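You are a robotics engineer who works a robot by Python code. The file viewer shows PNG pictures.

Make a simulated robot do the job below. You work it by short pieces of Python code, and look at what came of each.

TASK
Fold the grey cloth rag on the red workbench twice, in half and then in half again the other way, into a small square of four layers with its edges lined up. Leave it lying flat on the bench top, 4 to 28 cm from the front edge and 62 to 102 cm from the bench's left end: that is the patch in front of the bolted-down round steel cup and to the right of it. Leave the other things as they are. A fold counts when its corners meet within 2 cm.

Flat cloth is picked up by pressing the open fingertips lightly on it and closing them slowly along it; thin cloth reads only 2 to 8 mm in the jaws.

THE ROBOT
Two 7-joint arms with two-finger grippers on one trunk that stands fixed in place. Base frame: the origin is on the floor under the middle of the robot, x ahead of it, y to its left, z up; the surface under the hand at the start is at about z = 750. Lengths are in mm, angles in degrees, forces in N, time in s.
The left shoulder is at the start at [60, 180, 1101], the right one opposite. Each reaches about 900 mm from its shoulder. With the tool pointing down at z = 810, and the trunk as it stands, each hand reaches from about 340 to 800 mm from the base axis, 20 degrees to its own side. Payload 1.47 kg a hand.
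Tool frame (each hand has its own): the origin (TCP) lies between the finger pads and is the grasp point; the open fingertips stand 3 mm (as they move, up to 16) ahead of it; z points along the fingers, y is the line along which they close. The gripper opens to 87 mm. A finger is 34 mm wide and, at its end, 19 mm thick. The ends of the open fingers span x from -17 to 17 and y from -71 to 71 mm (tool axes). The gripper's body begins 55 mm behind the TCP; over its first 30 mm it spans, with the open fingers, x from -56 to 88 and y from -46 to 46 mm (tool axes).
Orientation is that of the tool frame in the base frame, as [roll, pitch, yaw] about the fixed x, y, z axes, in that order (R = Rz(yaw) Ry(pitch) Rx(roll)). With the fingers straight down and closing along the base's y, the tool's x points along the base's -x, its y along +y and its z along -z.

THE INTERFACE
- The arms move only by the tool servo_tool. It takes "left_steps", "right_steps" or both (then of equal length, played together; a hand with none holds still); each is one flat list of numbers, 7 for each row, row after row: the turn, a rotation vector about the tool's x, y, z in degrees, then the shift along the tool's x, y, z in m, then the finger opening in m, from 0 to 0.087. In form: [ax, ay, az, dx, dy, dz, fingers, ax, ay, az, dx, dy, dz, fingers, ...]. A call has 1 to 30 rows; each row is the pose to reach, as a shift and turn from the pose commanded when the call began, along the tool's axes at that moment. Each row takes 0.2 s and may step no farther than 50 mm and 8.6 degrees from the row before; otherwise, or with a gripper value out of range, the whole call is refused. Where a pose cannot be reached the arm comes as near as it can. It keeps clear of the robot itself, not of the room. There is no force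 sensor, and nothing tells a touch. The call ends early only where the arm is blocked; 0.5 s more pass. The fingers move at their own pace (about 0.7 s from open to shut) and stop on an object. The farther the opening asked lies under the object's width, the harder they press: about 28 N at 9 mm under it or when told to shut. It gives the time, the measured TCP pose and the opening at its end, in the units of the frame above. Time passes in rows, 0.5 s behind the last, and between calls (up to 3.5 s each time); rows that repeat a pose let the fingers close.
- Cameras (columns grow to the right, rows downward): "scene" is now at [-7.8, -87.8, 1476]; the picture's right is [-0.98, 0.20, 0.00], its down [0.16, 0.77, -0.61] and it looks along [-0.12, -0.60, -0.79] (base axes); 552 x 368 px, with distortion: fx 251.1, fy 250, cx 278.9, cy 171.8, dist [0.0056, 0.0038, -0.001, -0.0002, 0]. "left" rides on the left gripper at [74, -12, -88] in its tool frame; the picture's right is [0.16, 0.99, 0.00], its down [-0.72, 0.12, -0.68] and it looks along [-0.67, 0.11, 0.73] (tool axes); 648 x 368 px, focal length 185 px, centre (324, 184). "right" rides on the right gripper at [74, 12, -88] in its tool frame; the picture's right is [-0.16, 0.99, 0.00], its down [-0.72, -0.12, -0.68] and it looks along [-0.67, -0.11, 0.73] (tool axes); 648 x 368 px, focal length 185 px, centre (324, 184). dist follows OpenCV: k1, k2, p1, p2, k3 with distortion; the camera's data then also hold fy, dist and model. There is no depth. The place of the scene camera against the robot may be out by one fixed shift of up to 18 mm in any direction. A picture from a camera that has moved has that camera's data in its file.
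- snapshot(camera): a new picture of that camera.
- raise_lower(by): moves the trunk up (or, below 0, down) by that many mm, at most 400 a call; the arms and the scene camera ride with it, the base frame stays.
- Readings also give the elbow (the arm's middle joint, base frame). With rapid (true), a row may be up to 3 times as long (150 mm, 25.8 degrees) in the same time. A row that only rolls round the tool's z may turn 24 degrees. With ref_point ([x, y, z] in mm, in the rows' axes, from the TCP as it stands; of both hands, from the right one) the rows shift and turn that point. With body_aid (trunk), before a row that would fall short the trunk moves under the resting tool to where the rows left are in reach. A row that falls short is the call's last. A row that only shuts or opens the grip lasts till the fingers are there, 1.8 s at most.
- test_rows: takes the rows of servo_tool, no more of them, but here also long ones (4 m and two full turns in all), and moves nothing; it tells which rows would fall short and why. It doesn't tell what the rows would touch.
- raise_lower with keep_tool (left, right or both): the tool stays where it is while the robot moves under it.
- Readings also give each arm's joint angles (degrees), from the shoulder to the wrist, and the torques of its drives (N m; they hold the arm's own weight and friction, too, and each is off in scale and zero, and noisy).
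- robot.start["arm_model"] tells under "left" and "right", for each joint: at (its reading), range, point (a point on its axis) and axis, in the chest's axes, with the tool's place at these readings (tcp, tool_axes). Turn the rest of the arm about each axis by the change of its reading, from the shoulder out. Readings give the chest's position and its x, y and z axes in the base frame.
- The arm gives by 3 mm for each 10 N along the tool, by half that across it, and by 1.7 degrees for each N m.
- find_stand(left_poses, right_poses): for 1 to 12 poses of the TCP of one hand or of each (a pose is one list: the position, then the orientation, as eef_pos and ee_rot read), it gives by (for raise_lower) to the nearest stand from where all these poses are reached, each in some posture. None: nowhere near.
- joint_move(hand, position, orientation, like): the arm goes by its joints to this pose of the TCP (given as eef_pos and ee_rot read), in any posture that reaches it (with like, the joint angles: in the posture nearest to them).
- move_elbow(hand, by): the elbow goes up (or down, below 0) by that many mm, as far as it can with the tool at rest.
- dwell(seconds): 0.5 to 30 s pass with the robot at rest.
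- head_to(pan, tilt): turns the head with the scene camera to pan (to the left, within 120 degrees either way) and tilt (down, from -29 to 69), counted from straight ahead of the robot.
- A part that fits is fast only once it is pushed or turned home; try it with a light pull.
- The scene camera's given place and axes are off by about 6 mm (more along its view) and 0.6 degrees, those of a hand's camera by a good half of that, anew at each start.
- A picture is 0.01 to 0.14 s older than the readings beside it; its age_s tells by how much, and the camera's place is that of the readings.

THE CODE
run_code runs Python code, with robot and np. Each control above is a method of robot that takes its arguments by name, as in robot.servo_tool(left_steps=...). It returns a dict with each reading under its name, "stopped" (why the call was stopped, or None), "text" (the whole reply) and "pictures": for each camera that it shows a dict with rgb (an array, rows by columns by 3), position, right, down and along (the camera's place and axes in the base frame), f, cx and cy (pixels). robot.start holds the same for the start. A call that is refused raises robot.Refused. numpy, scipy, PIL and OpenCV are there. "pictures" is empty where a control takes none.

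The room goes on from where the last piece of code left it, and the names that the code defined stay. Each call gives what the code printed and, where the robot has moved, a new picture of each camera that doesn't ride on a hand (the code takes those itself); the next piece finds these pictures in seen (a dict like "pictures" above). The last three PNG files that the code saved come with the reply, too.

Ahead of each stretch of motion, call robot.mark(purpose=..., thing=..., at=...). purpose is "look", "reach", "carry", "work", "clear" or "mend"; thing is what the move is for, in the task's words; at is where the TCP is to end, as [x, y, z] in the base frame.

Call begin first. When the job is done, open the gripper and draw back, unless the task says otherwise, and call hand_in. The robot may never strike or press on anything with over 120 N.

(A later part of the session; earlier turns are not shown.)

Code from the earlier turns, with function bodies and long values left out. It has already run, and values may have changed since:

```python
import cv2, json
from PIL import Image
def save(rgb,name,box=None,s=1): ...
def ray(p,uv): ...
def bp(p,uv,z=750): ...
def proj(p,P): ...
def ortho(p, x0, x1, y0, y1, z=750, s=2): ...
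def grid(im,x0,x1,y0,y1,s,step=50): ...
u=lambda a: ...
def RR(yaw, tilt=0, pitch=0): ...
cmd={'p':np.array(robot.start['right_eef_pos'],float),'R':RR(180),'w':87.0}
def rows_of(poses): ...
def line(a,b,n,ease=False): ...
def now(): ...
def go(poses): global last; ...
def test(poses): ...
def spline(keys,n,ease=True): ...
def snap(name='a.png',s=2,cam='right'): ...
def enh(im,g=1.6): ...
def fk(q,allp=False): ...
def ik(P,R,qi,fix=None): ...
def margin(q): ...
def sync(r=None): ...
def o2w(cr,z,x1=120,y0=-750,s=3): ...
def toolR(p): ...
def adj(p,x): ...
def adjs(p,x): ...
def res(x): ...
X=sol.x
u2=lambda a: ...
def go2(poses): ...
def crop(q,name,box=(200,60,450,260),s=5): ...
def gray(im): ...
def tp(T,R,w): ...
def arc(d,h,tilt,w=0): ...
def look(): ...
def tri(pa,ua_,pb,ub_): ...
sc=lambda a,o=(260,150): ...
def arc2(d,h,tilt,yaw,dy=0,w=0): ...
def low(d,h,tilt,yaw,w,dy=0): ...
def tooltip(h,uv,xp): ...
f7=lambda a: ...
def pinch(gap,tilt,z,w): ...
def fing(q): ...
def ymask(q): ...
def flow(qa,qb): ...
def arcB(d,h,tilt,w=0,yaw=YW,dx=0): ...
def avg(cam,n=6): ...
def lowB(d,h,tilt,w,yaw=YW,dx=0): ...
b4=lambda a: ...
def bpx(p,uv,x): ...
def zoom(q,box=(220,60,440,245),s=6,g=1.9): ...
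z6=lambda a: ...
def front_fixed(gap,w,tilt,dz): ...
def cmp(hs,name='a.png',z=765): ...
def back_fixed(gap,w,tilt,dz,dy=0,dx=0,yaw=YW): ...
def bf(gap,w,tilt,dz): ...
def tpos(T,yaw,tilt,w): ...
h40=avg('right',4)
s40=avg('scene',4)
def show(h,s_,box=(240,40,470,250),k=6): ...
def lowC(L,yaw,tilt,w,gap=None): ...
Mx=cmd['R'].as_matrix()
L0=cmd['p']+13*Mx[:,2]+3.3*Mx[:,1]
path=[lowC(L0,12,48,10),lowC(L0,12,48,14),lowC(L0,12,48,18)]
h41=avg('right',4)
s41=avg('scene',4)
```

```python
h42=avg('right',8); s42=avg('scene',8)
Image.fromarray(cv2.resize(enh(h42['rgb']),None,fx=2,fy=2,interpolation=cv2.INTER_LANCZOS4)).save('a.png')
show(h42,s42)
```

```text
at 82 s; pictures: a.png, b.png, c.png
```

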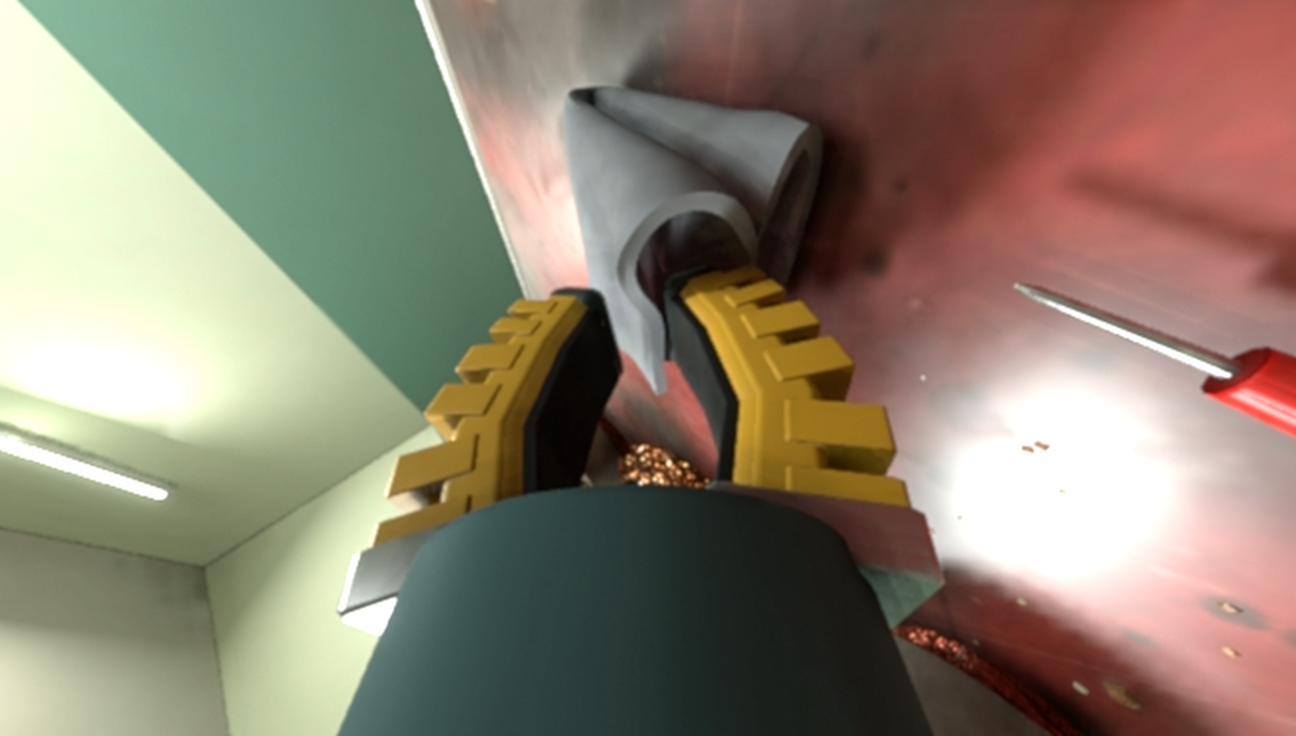

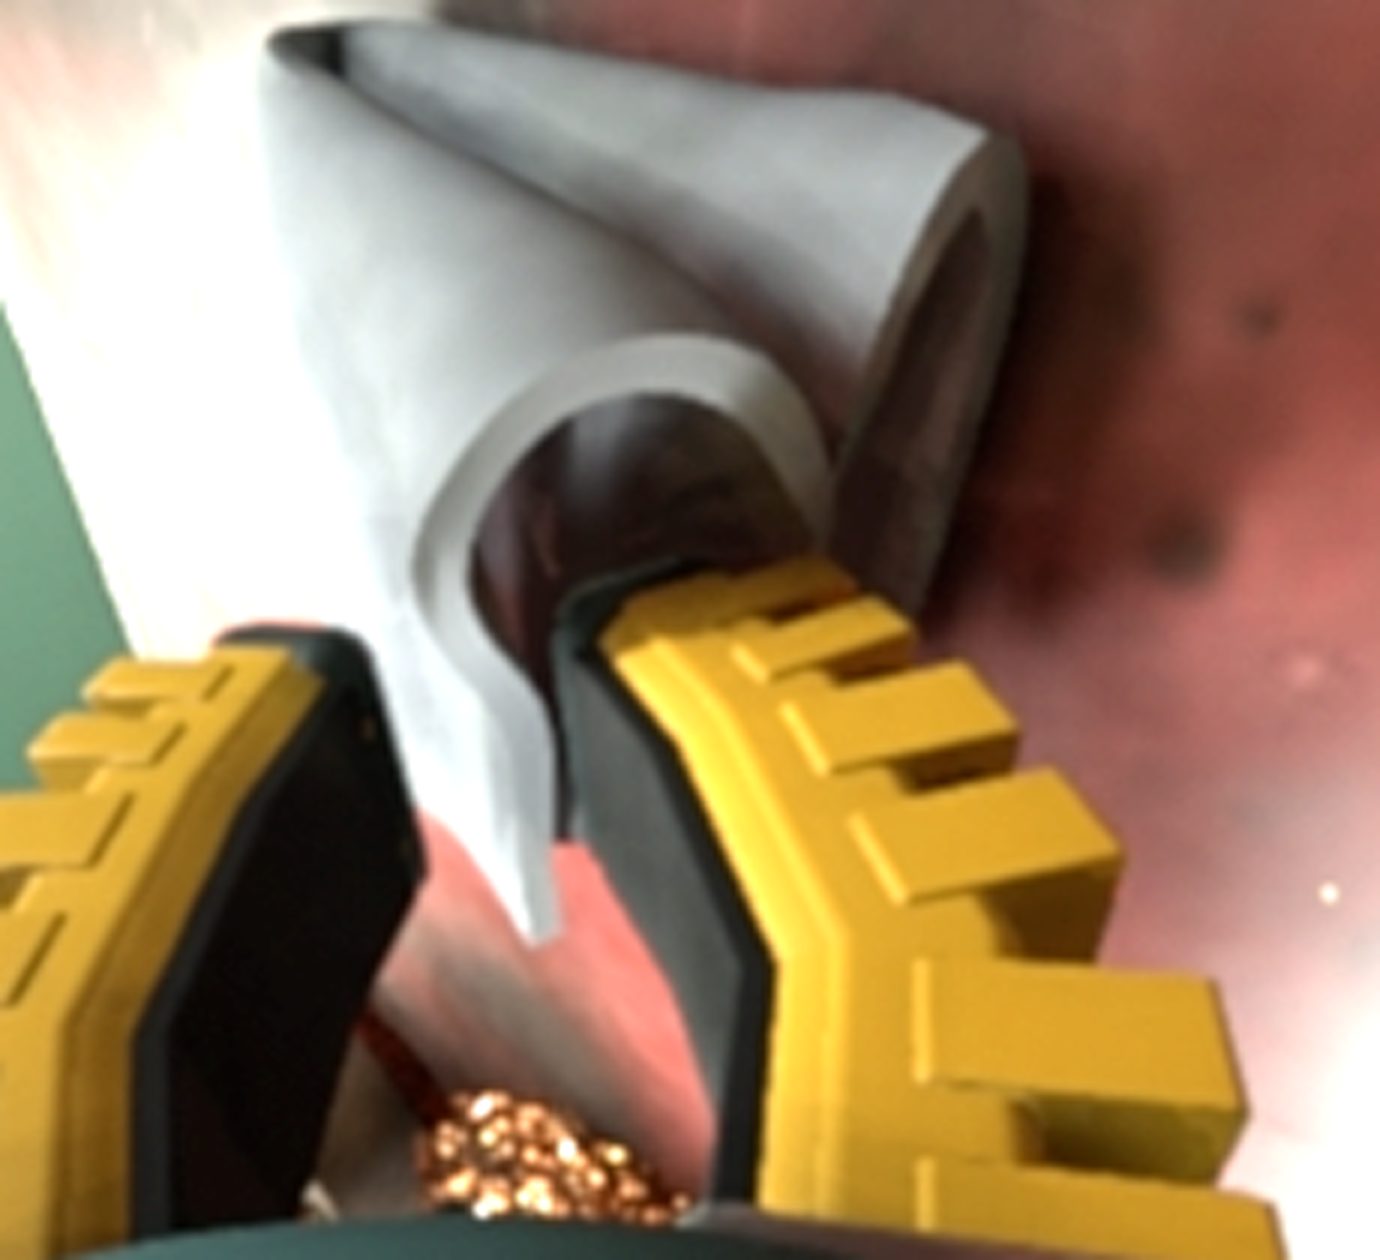

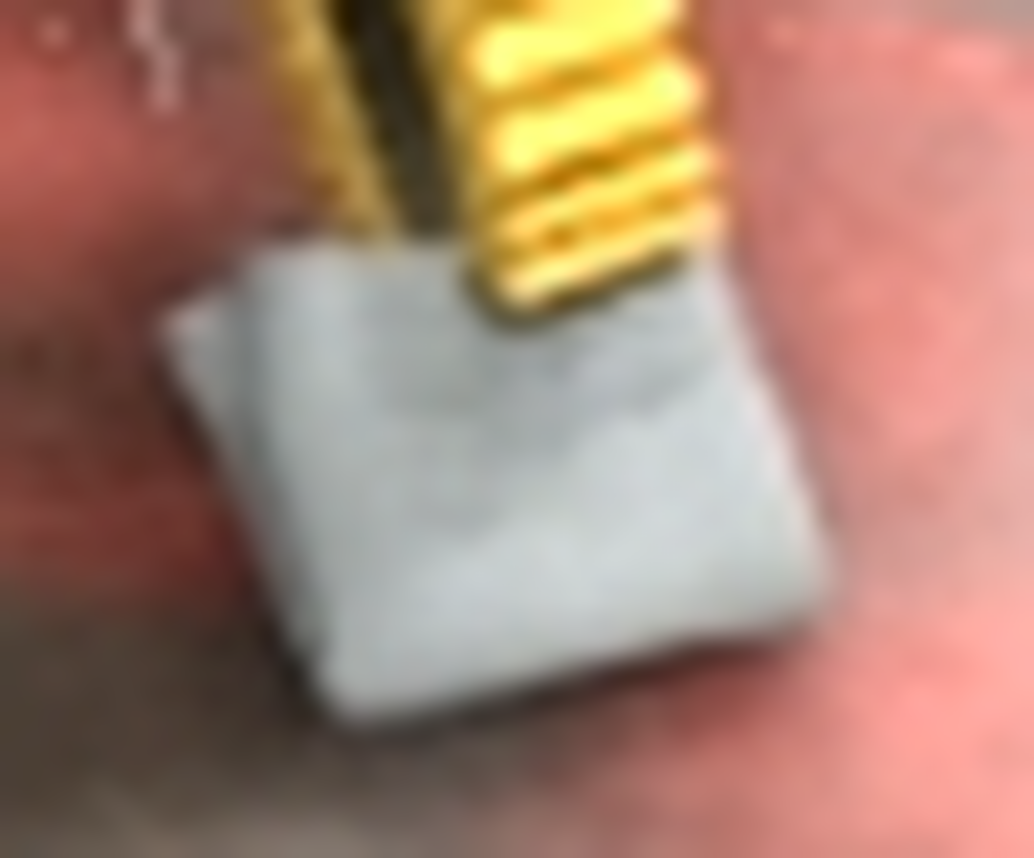

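```python
H=adj(h42,X); S=adjs(s42,X[7:13])
P0,R0,_=now(); M0=R0.as_matrix()
def tl(P): return M0.T@(np.array(P)-P0)
ub=lambda x,y:(240+(x+.5)/6-.5,40+(y+.5)/6-.5)
uc=lambda x,y:(288+(x+.5)/22-.5,158+(y+.5)/22-.5)
Pc,e=tri(H,ub(540,935),S,uc(718,232)); print('C',Pc.round(1),e,tl(Pc).round(1))
# edge points of layer 4 against the plane of the back edge as seen by the scene camera
o=np.array(S['position']); d1=ray(S,[uc(260,243)])[0]; d2=ray(S,[uc(470,238)])[0]; n=np.cross(d1,d2); n/=np.linalg.norm(n)
for u in [(680,335),(560,370),(450,470),(415,580),(440,660),(480,730),(500,850)]:
    d=ray(H,[ub(*u)])[0]; oh=np.array(H['position']); t=n@(o-oh)/(n@d); P=oh+t*d; print(u,P.round(1),tl(P).round(1))
# finger tip corners
for u in [(560,610),(565,840),(370,650),(425,870)]:
    d=M0.T@ray(H,[ub(*u)])[0]; oh=tl(H['position']); 
    print(u,[ (oh+d*(zz-oh[2])/d[2]).round(1) for zz in (13,)])
for nm,u in [('lower tube back-left',(1010,150)),('l2 edge',(850,440)),('l1 edge',(930,600))]:
    print(nm,[bp(H,[ub(*u)],z)[0].round(1) for z in (753,760,770)])
for u in [(160,325),(345,720),(835,590)]:
    print(u,[bp(S,[uc(*u)],z)[0].round(1) for z in (753,765,775)])
```

```text
C [-276.7 -607.7  785.1] 3.9296956521980606 [-34.5   1.8  15. ]
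(680, 335) [-194.9 -620.2  785.4] [42.9 21.1 -6.9]
(560, 370) [-197.1 -614.9  791.5] [41.9 12.8 -6.8]
(450, 470) [-205. -609.  797.] [35.3  3.8 -4.9]
(415, 580) [-216.1 -605.6  798.7] [25.2 -1.2 -1.9]
(440, 660) [-226.3 -605.4  796.6] [15.3 -1.2  1.2]
(480, 730) [-237.2 -606.3  792.9] [4.4 0.6 4.7]
(500, 850) [-260.9 -604.8  789.4] [-18.5  -1.   11.8]
(560, 610) [array([11.8,  9.9, 13. ])]
(565, 840) [array([-19.2,   6.7,  13. ])]
(370, 650) [array([ 10.2, -10. ,  13. ])]
(425, 870) [array([-21.4, -10.9,  13. ])]
lower tube back-left [array([-191. , -623.8,  753. ]), array([-188.4, -627.1,  760. ]), array([-184.8, -631.8,  770. ])]
l2 edge [array([-217.8, -616.7,  753. ]), array([-213.2, -620.5,  760. ]), array([-206.6, -626. ,  770. ])]
l1 edge [array([-229.6, -629.8,  753. ]), array([-224.1, -632.6,  760. ]), array([-216.2, -636.7,  770. ])]
(160, 325) [array([-189.5, -630. ,  753. ]), array([-186.6, -621.1,  765. ]), array([-184.1, -613.7,  775. ])]
(345, 720) [array([-198.3, -546.5,  753. ]), array([-195.2, -538.9,  765. ]), array([-192.7, -532.7,  775. ])]
(835, 590) [array([-282.6, -554.2,  753. ]), array([-278.1, -546.5,  765. ]), array([-274.4, -540.1,  775. ])]
at 82 s; pictures: none, as the robot has not moved
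```

```python
P1=P0+4.5*M0[:,2]-1.5*M0[:,1]
robot.mark(purpose='mend',thing='grey cloth rag',at=[float(v) for v in P1])
r=go2([(P1,R0,18),(P1,R0,11),(P1,R0,5),(P1,R0,0),(P1,R0,0)])
print(r['text'][:400])
h43=avg('right',6); s43=avg('scene',6)
Image.fromarray(cv2.resize(enh(h43['rgb']),None,fx=2,fy=2,interpolation=cv2.INTER_LANCZOS4)).save('a.png')
show(h43,s43)
```

```text
stopped None t 88.4 cmd [-241.8 -606.   794.6] got [-242.0, -606.1, 793.3] [-131.7, 0.2, 12.0] w 7.9
  q [91.0, 74.3, -62.1, 55.9, 34.0, 88.7, 33.5] tau [4.12, -23.92, -5.91, -1.9, -1.17, 0.6, 0.15] elbow [22.7, -541.1, 1055.9] chest [30.2, 0.9, 1101.4]
clock: 88.4
left_eef_pos: [519.7, -62.3, 952.0]
left_ee_rot: [-179.9, 0.0, 180.0]
left_width: 86.8
left_joint angles: [-35.1, 49.1, -10.2, 97.0, -14.2, 44.9, 38.8]
left_joint torques: [-5.79, -19.97, 1.89, -6.69, -0.02, 0.02, -0.01]
left_elbow: [305.4, 94.0, 1357.3]
right_eef_pos: [-242.0, -606.1, 793.3]
right_ee_rot: [-131.7, 0.2, 12.0]
right_width: 7.9
right_joint angles: [91.0, 74.3, -62.1, 55.
at 88 s; pictures: scene, a.png, b.png, c.png
```

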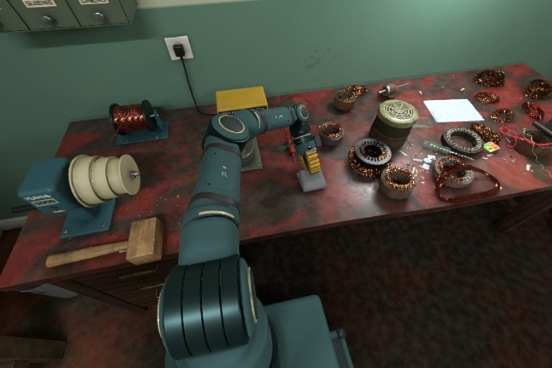

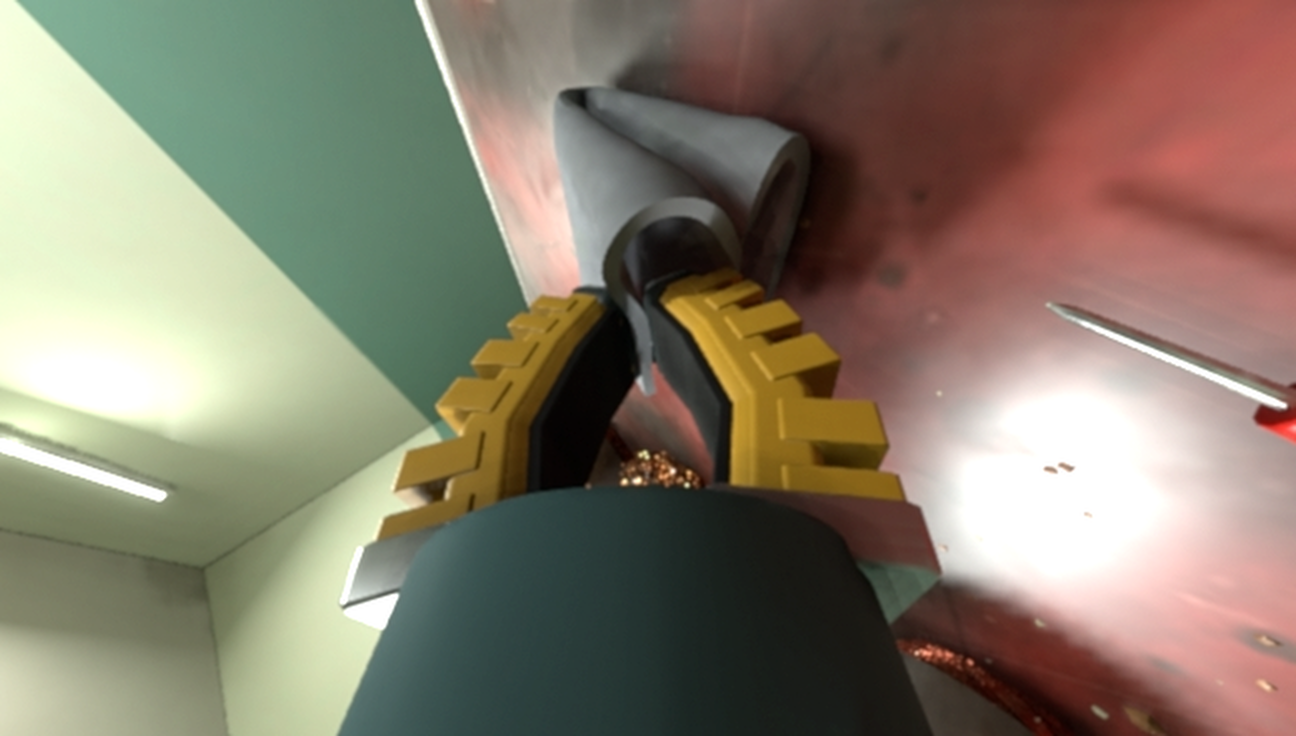

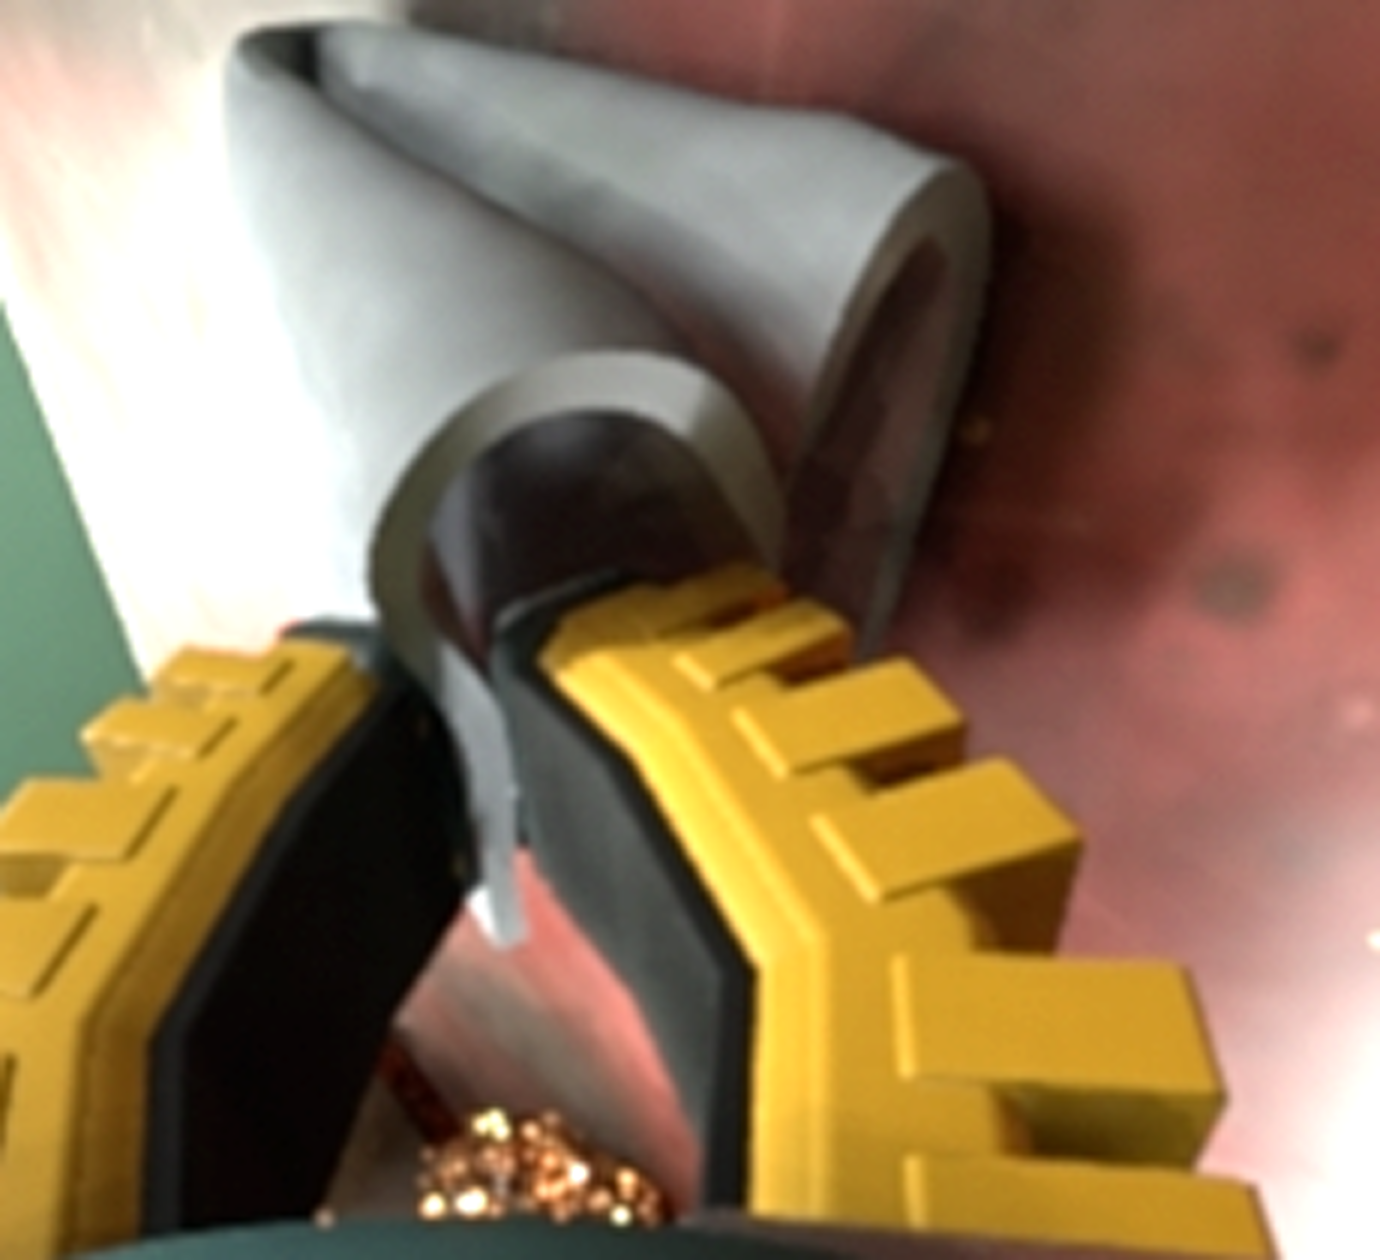

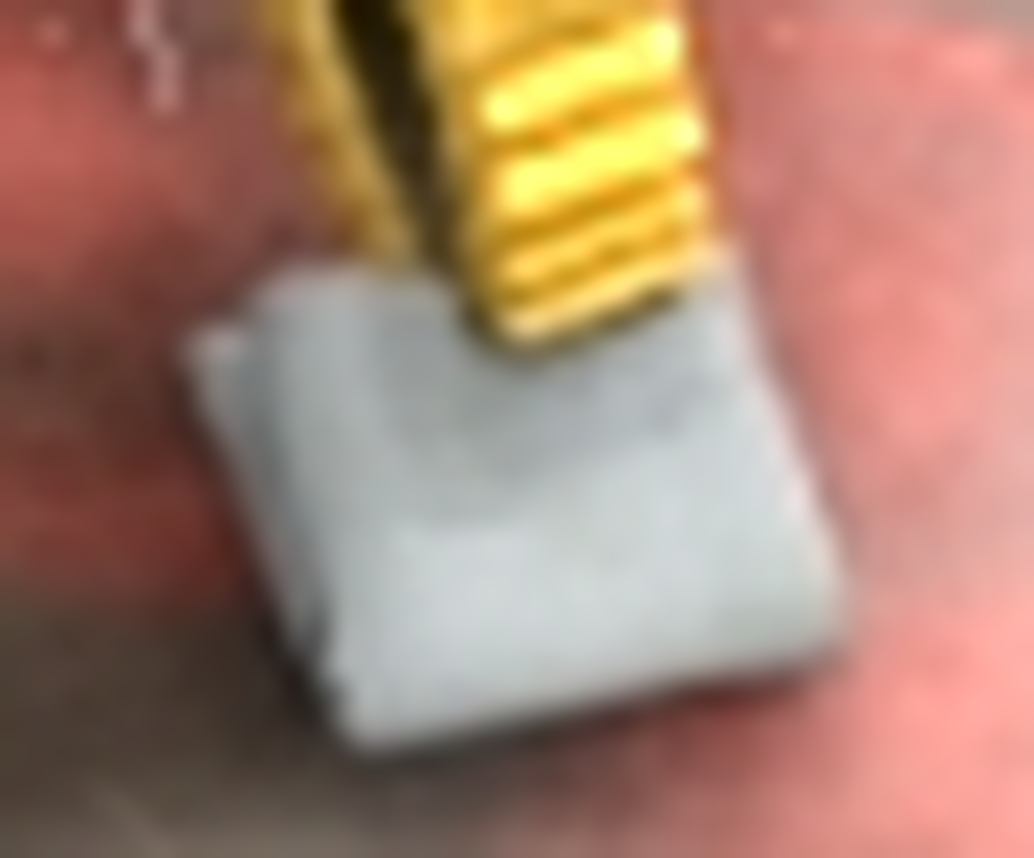

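```python
T=np.array([-242.0,-606.1,794.6])+13*M0[:,2]; print(T)
poses=[tpos(T+[0.5,-1,5],12,44,0),tpos(T+[2,-4,9],12,38,0),tpos(T+[4,-9,10],12,33,0),tpos(T+[6,-14,10],12,30,0)]
robot.mark(purpose='mend',thing='grey cloth rag',at=[float(v) for v in poses[-1][0]])
r=go2(poses)
h44=avg('right',6); s44=avg('scene',6)
Image.fromarray(cv2.resize(enh(h44['rgb']),None,fx=2,fy=2,interpolation=cv2.INTER_LANCZOS4)).save('a.png')
show(h44,s44)
```

```text
[-244.01 -596.65  785.9 ]
stopped None t 89.8 cmd [-236.7 -617.   807.2] got [-236.3, -617.0, 808.0] [-149.9, 0.2, 11.8] w 0.1
  q [87.3, 65.1, -61.0, 71.4, 44.0, 73.9, 25.5] tau [3.65, -23.29, -5.66, -1.98, -0.89, 0.31, 0.12] elbow [44.6, -545.0, 1116.1] chest [30.2, 0.8, 1101.3]
at 90 s; pictures: scene, a.png, b.png, c.png
```

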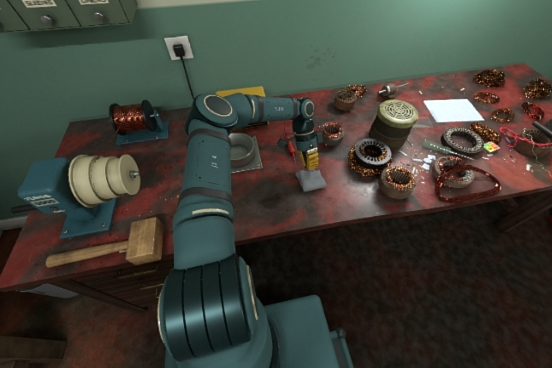

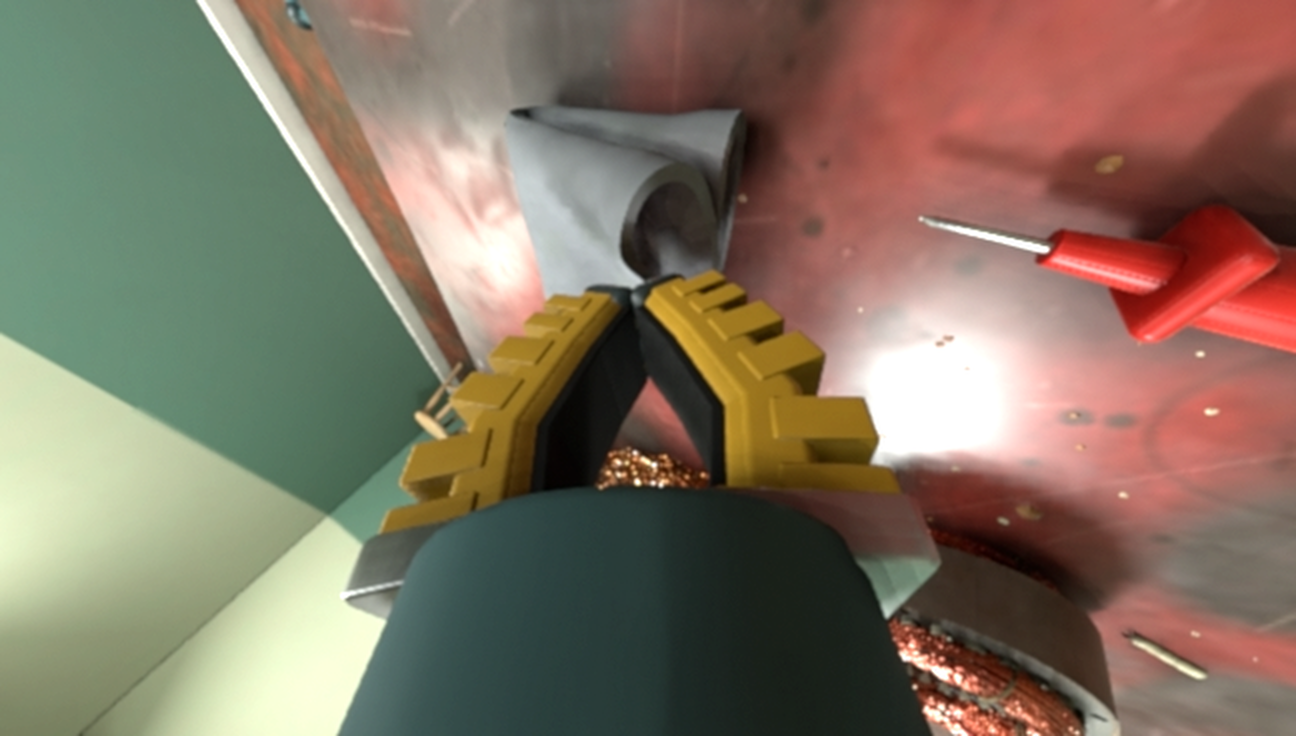

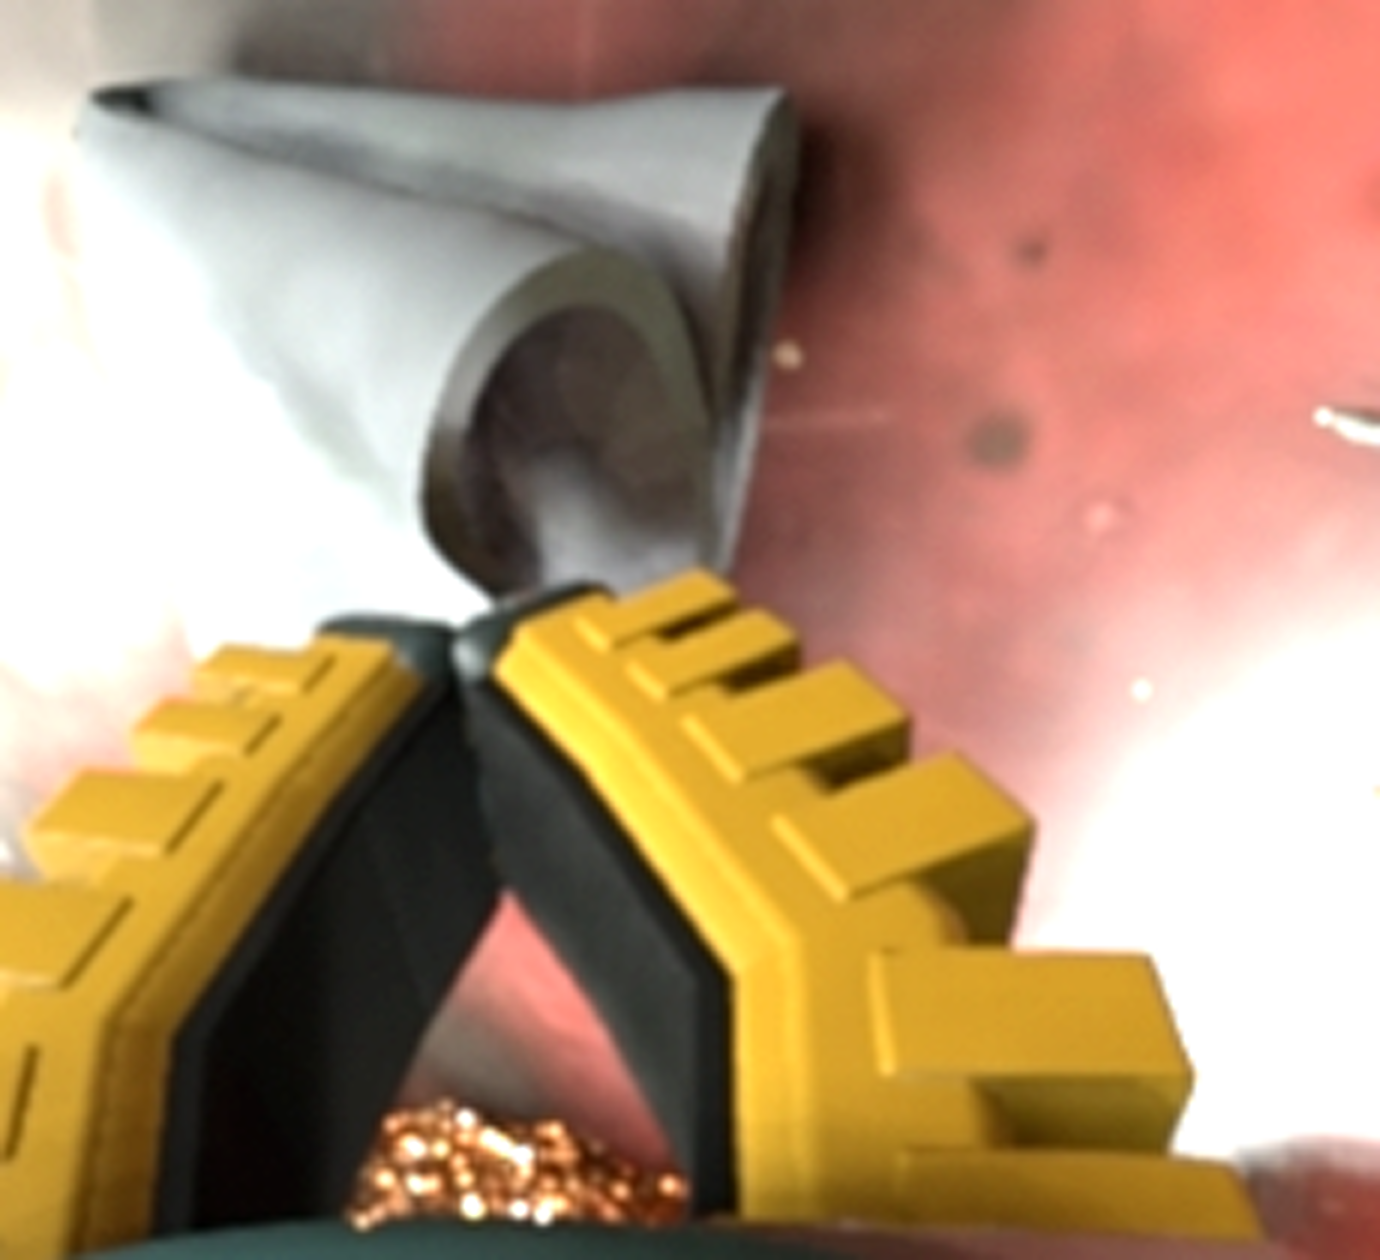

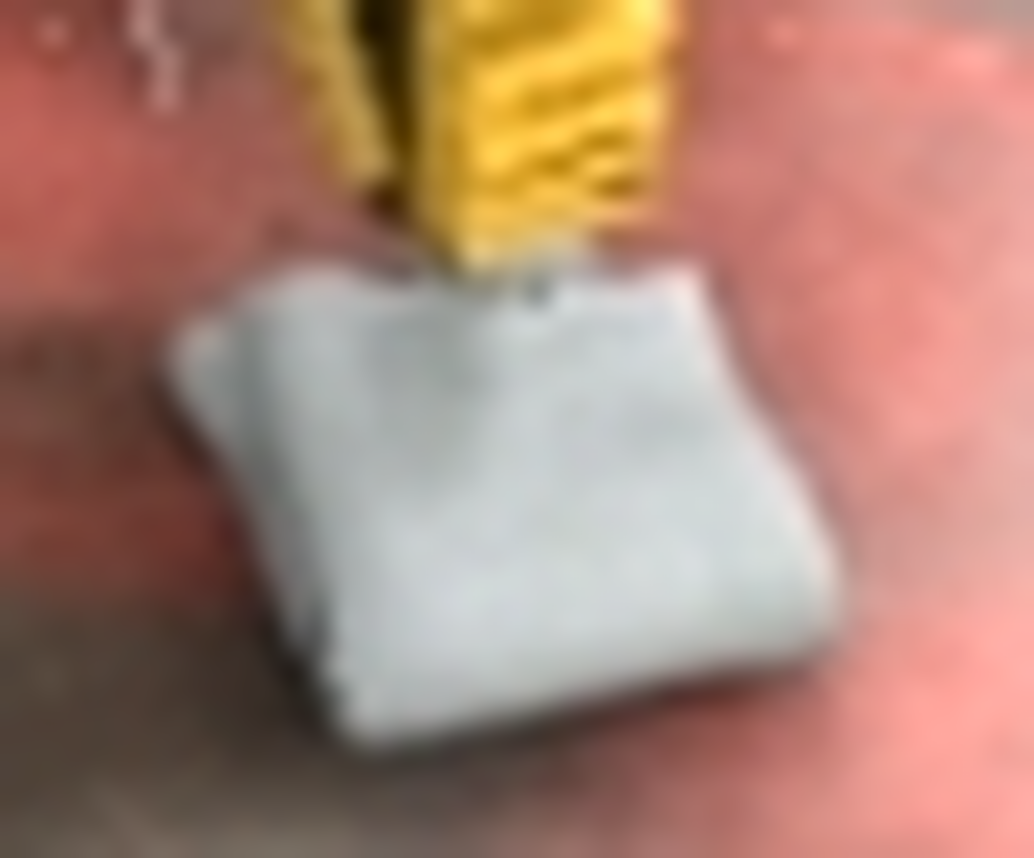

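```python
Pn,Rn,_=now()
Pg=Pn+np.array([-6,-4,4])
robot.mark(purpose='mend',thing='grey cloth rag',at=[float(v) for v in Pg])
r=go2([(Pn+[-3,-2,3],Rn,30),(Pg,Rn,56),(Pg,Rn,56)])
h45=avg('right',8); s45=avg('scene',8)
Image.fromarray(cv2.resize(enh(h45['rgb']),None,fx=2,fy=2,interpolation=cv2.INTER_LANCZOS4)).save('a.png')
show(h45,s45,(240,40,410,210),8)
```

```text
stopped None t 90.6 cmd [-242.7 -621.   811.2] got [-242.8, -621.8, 810.3] [-149.8, 0.0, 11.9] w 56.6
  q [88.6, 65.4, -60.9, 69.2, 43.6, 75.2, 25.9] tau [4.6, -23.5, -6.29, -2.45, -0.99, 0.41, 0.21] elbow [37.1, -545.9, 1112.5] chest [30.3, 0.9, 1101.3]
at 91 s; pictures: scene, a.png, b.png, c.png
```

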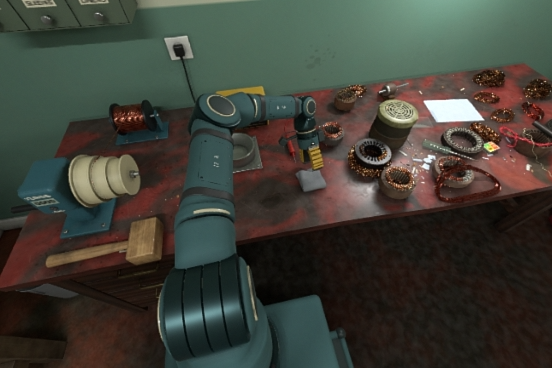

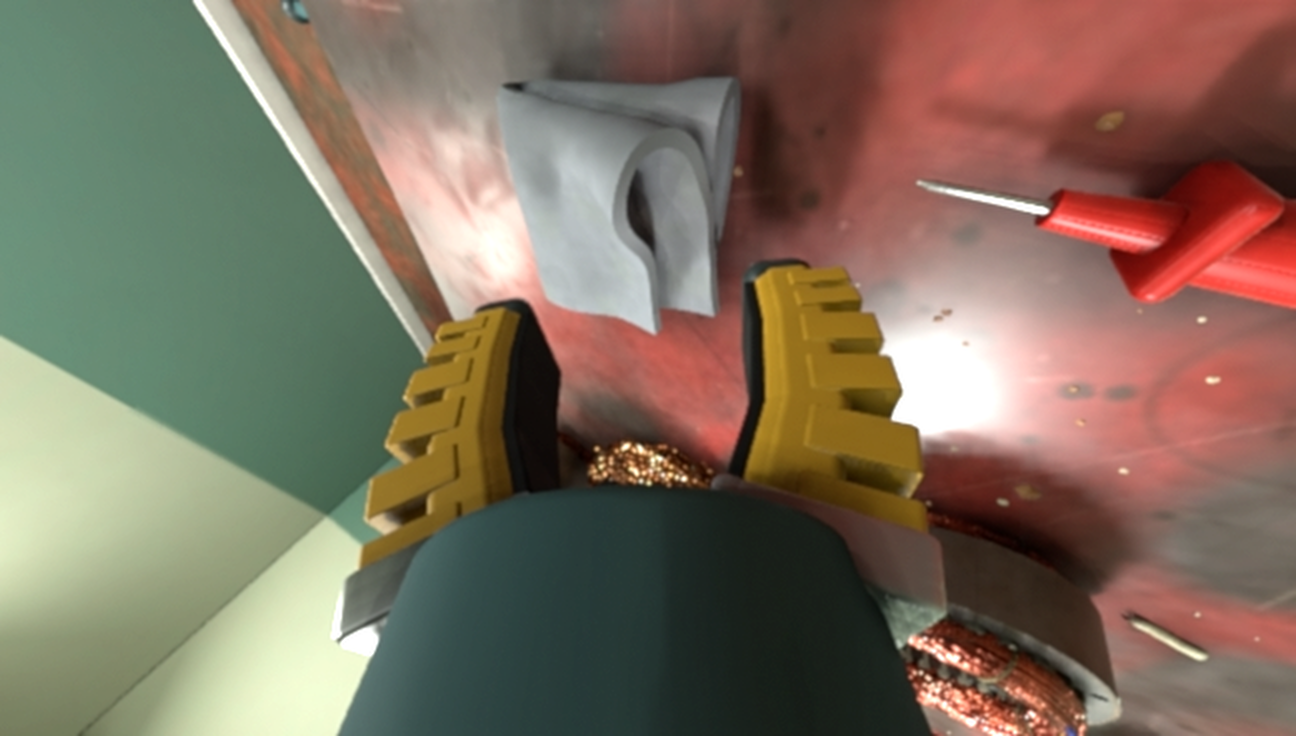

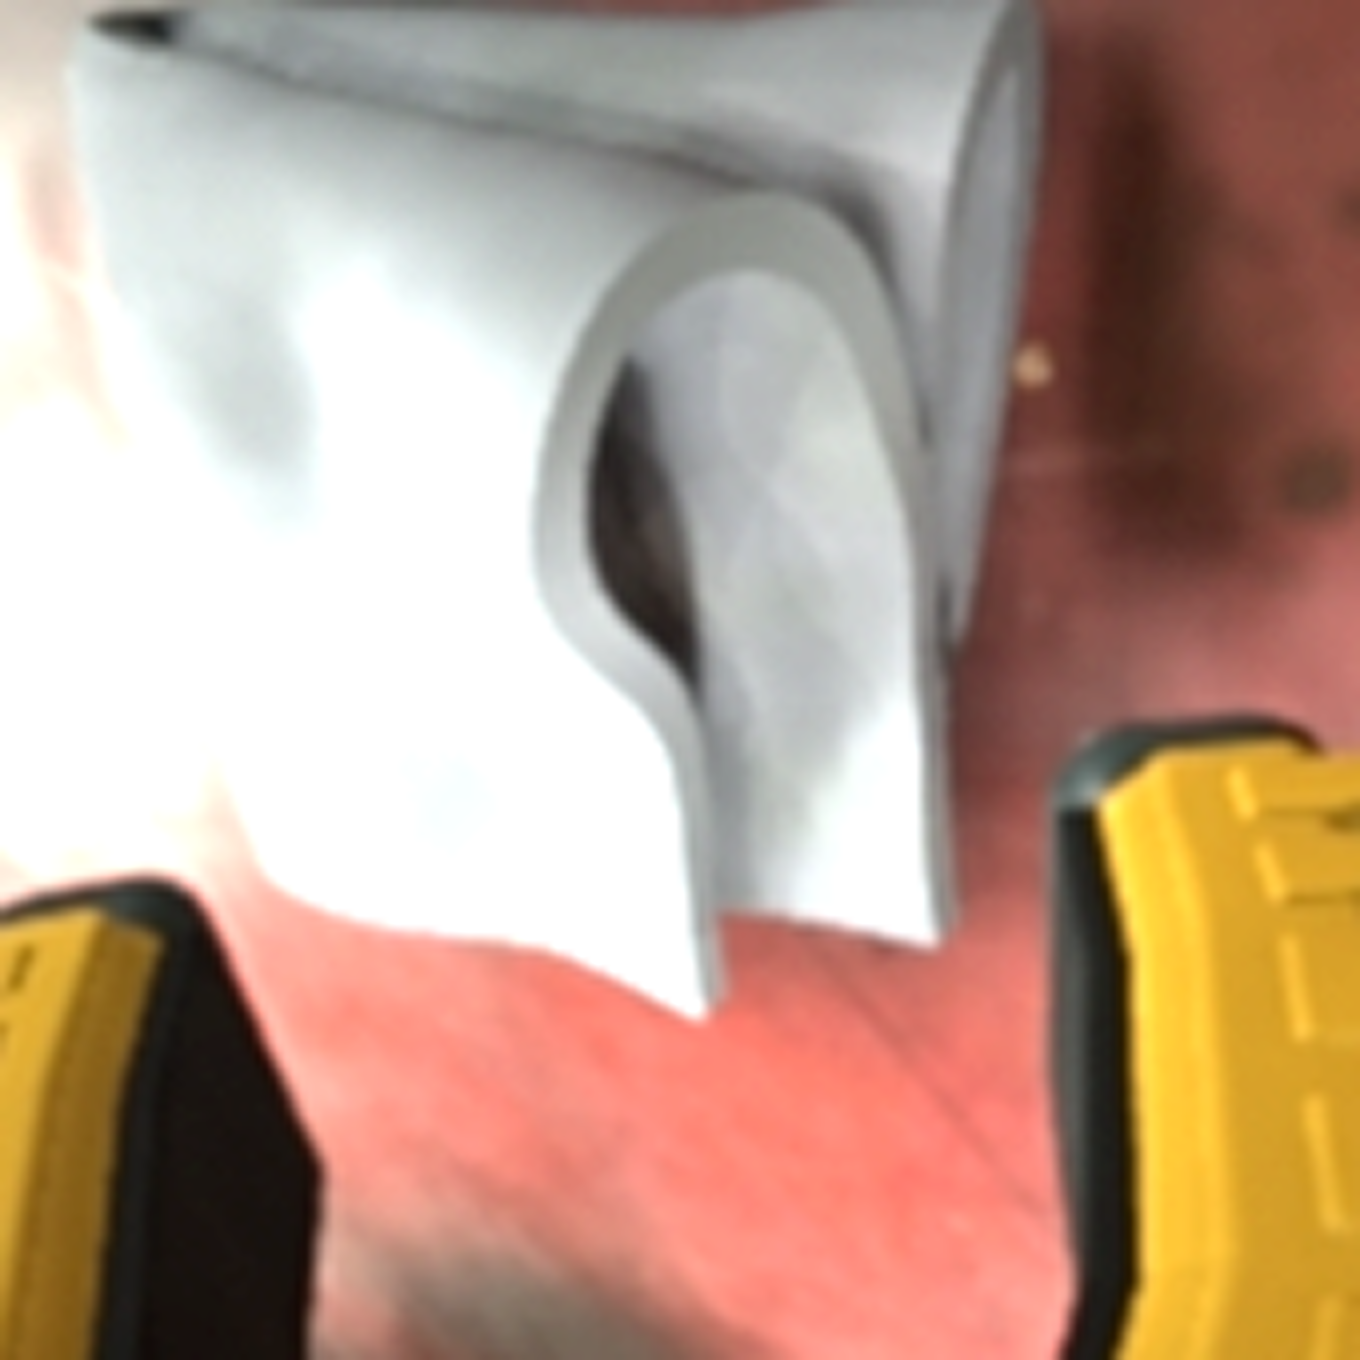

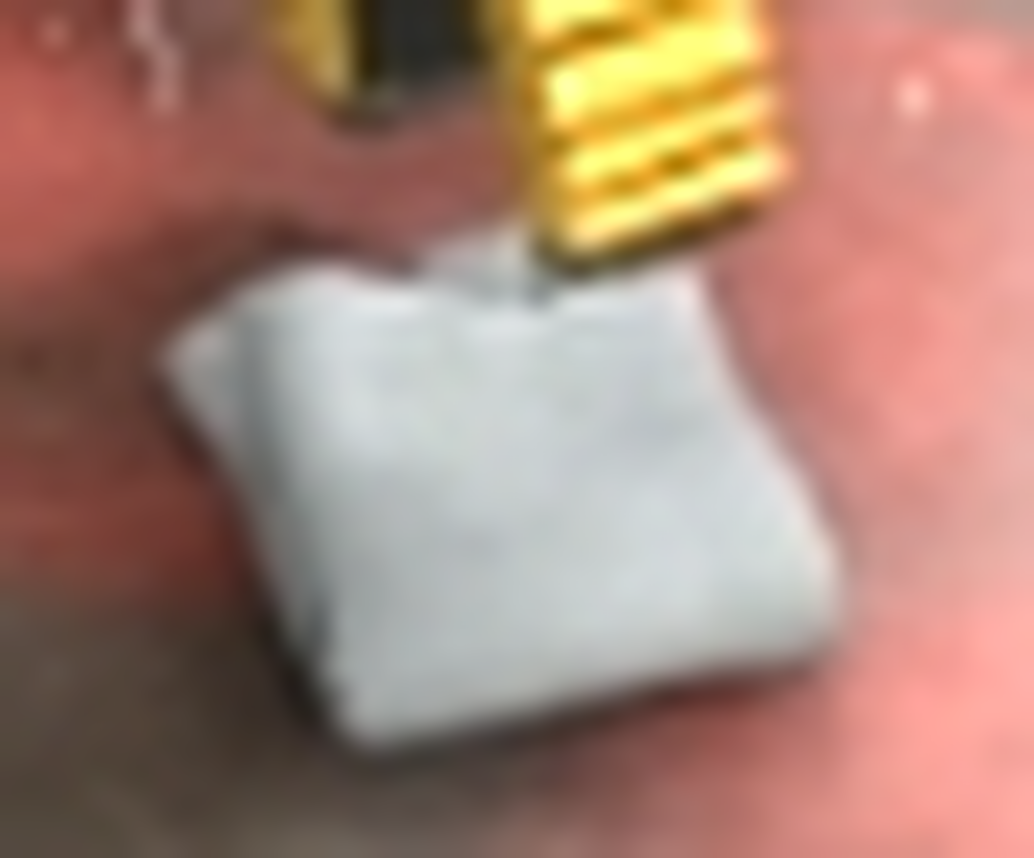

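```python
H=adj(h45,X); S=adjs(s45,X[7:13])
u8=lambda x,y:(240+(x+.5)/8-.5,40+(y+.5)/8-.5)
Pc,e=tri(H,u8(705,1015),S,uc(697,268)); print('C',Pc.round(1),e)
print('C by z',[bp(H,[u8(712,1005)],z)[0].round(1) for z in (770,775,780)])
print('D by z',[bp(H,[u8(948,932)],z)[0].round(1) for z in (762,767,772)])
o=np.array(S['position'])
def onplane(uh,ua,ub_):
    d1=ray(S,[uc(*ua)])[0]; d2=ray(S,[uc(*ub_)])[0]; n=np.cross(d1,d2); d=ray(H,[u8(*uh)])[0]; oh=np.array(H['position']); return oh+d*(n@(o-oh)/(n@d))
print('tube top',onplane((535,520),(320,262),(420,285)).round(1), onplane((570,350),(320,262),(420,285)).round(1),onplane((640,700),(420,285),(520,295)).round(1))
print('tube left',tri(H,u8(770,192),S,uc(235,315)))
print('layer3 edge',onplane((920,700),(420,258),(520,228)).round(1),onplane((935,940),(420,258),(520,228)).round(1))
print('apex',tri(H,u8(80,30),S,uc(350,735)))
print('lower tube',tri(H,u8(1015,-10),S,uc(160,365)))
print('l1 edge',[bp(H,[u8(*u)],752)[0].round(1) for u in [(1035,150),(1000,400),(962,635)]])
print('nose right',[bp(S,[uc(840,620)],z)[0].round(1) for z in (760,770)])
Image.fromarray(cv2.resize(enh(h45['rgb'][30:180,240:390],1.3),None,fx=8,fy=8,interpolation=cv2.INTER_CUBIC)).save('a.png')
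cmp([h45],'b.png',z=765)
```

```text
C [-273.2 -606.9  774.6] 0.0020805659283814593
C by z [array([-276.2, -605.5,  770. ]), array([-271. , -607.9,  775. ]), array([-265.7, -610.3,  780. ])]
D by z [array([-261.5, -627.9,  762. ]), array([-257.3, -629.2,  767. ]), array([-253. , -630.5,  772. ])]
tube top [-211.  -602.6  796.4] [-198.3 -607.3  798.8] [-230.9 -603.9  784.1]
tube left (array([-194.92, -610.18,  778.83]), np.float64(1.0514994157149837))
layer3 edge [-232.6 -623.   769. ] [-258.6 -628.1  767.2]
apex (array([-196.32, -536.2 ,  765.17]), np.float64(2.4219578635768078))
lower tube (array([-186.  , -617.72,  758.61]), np.float64(0.19209284452269387))
l1 edge [array([-196.5, -619. ,  752. ]), array([-214.3, -619.9,  752. ]), array([-235.6, -620.5,  752. ])]
nose right [array([-278.8, -544. ,  760. ]), array([-275.1, -537.7,  770. ])]
at 91 s; pictures: a.png, b.png
```

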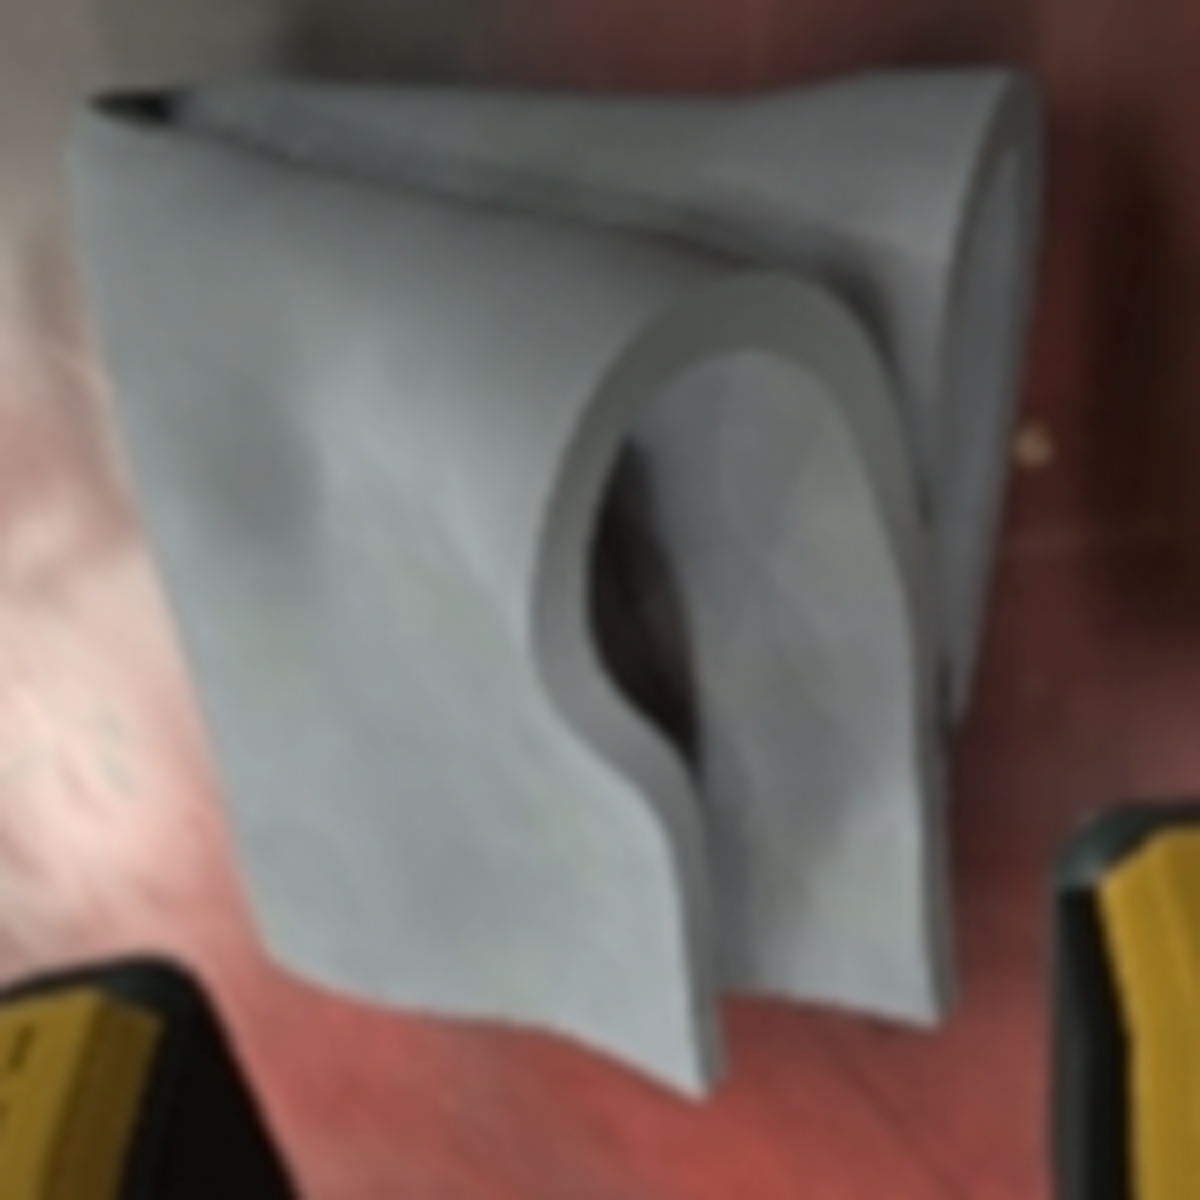

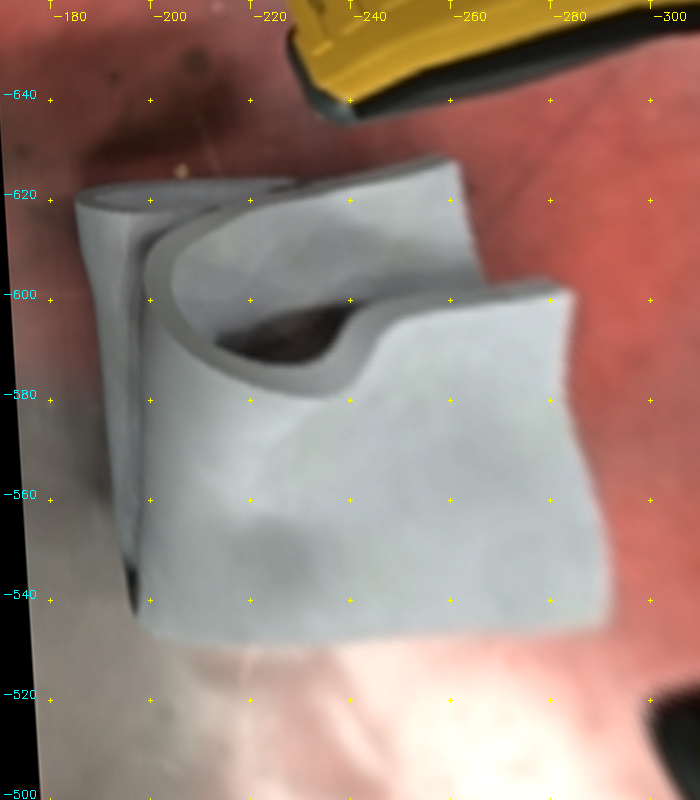

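```python
def frontC(F,yaw,tilt,w,zt=12.7):
    R=RR(yaw,tilt); M_=R.as_matrix()
    return (np.array(F,float)-zt*M_[:,2]+(w+1)/2*M_[:,1],R,w)
poses=[frontC([-238,-593,814],12,22,52),frontC([-224,-593,810],12,14,48),frontC([-215,-593,802],12,7,45),frontC([-213,-593,793],12,5,45),frontC([-213,-593,787],12,5,45)]
print(test(poses))
robot.mark(purpose='mend',thing='grey cloth rag',at=[float(v) for v in poses[-1][0]])
r=go2(poses)
h46=avg('right',6); s46=avg('scene',6)
Image.fromarray(cv2.resize(enh(h46['rgb']),None,fx=2,fy=2,interpolation=cv2.INTER_LANCZOS4)).save('a.png')
def show2(h,s_,box=(230,80,410,240),k=7):
    x0,y0,x1,y1=box
    Image.fromarray(cv2.resize(enh(h['rgb'][y0:y1,x0:x1],1.5),None,fx=k,fy=k,interpolation=cv2.INTER_CUBIC)).save('b.png')
    Image.fromarray(cv2.resize(enh(s_['rgb'][158:197,288:335],1.8),None,fx=22,fy=22,interpolation=cv2.INTER_LANCZOS4)).save('c.png')
show2(h46,s46)
```

```text
every row is in reach
{'stopped': None, 'text': 'every row is in reach', 'every row is in reach': '', 'pictures': {}}
stopped None t 91.9 cmd [-208.  -616.5  797.6] got [-207.1, -617.6, 795.8] [-174.7, 0.0, 12.1] w 46.4
  q [86.5, 52.2, -50.9, 92.9, 62.5, 51.3, 6.3] tau [3.48, -21.63, -6.01, -3.31, -0.44, 0.03, 0.18] elbow [48.2, -533.2, 1191.5] chest [30.3, 0.8, 1101.3]
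at 92 s; pictures: scene, a.png, b.png, c.png
```

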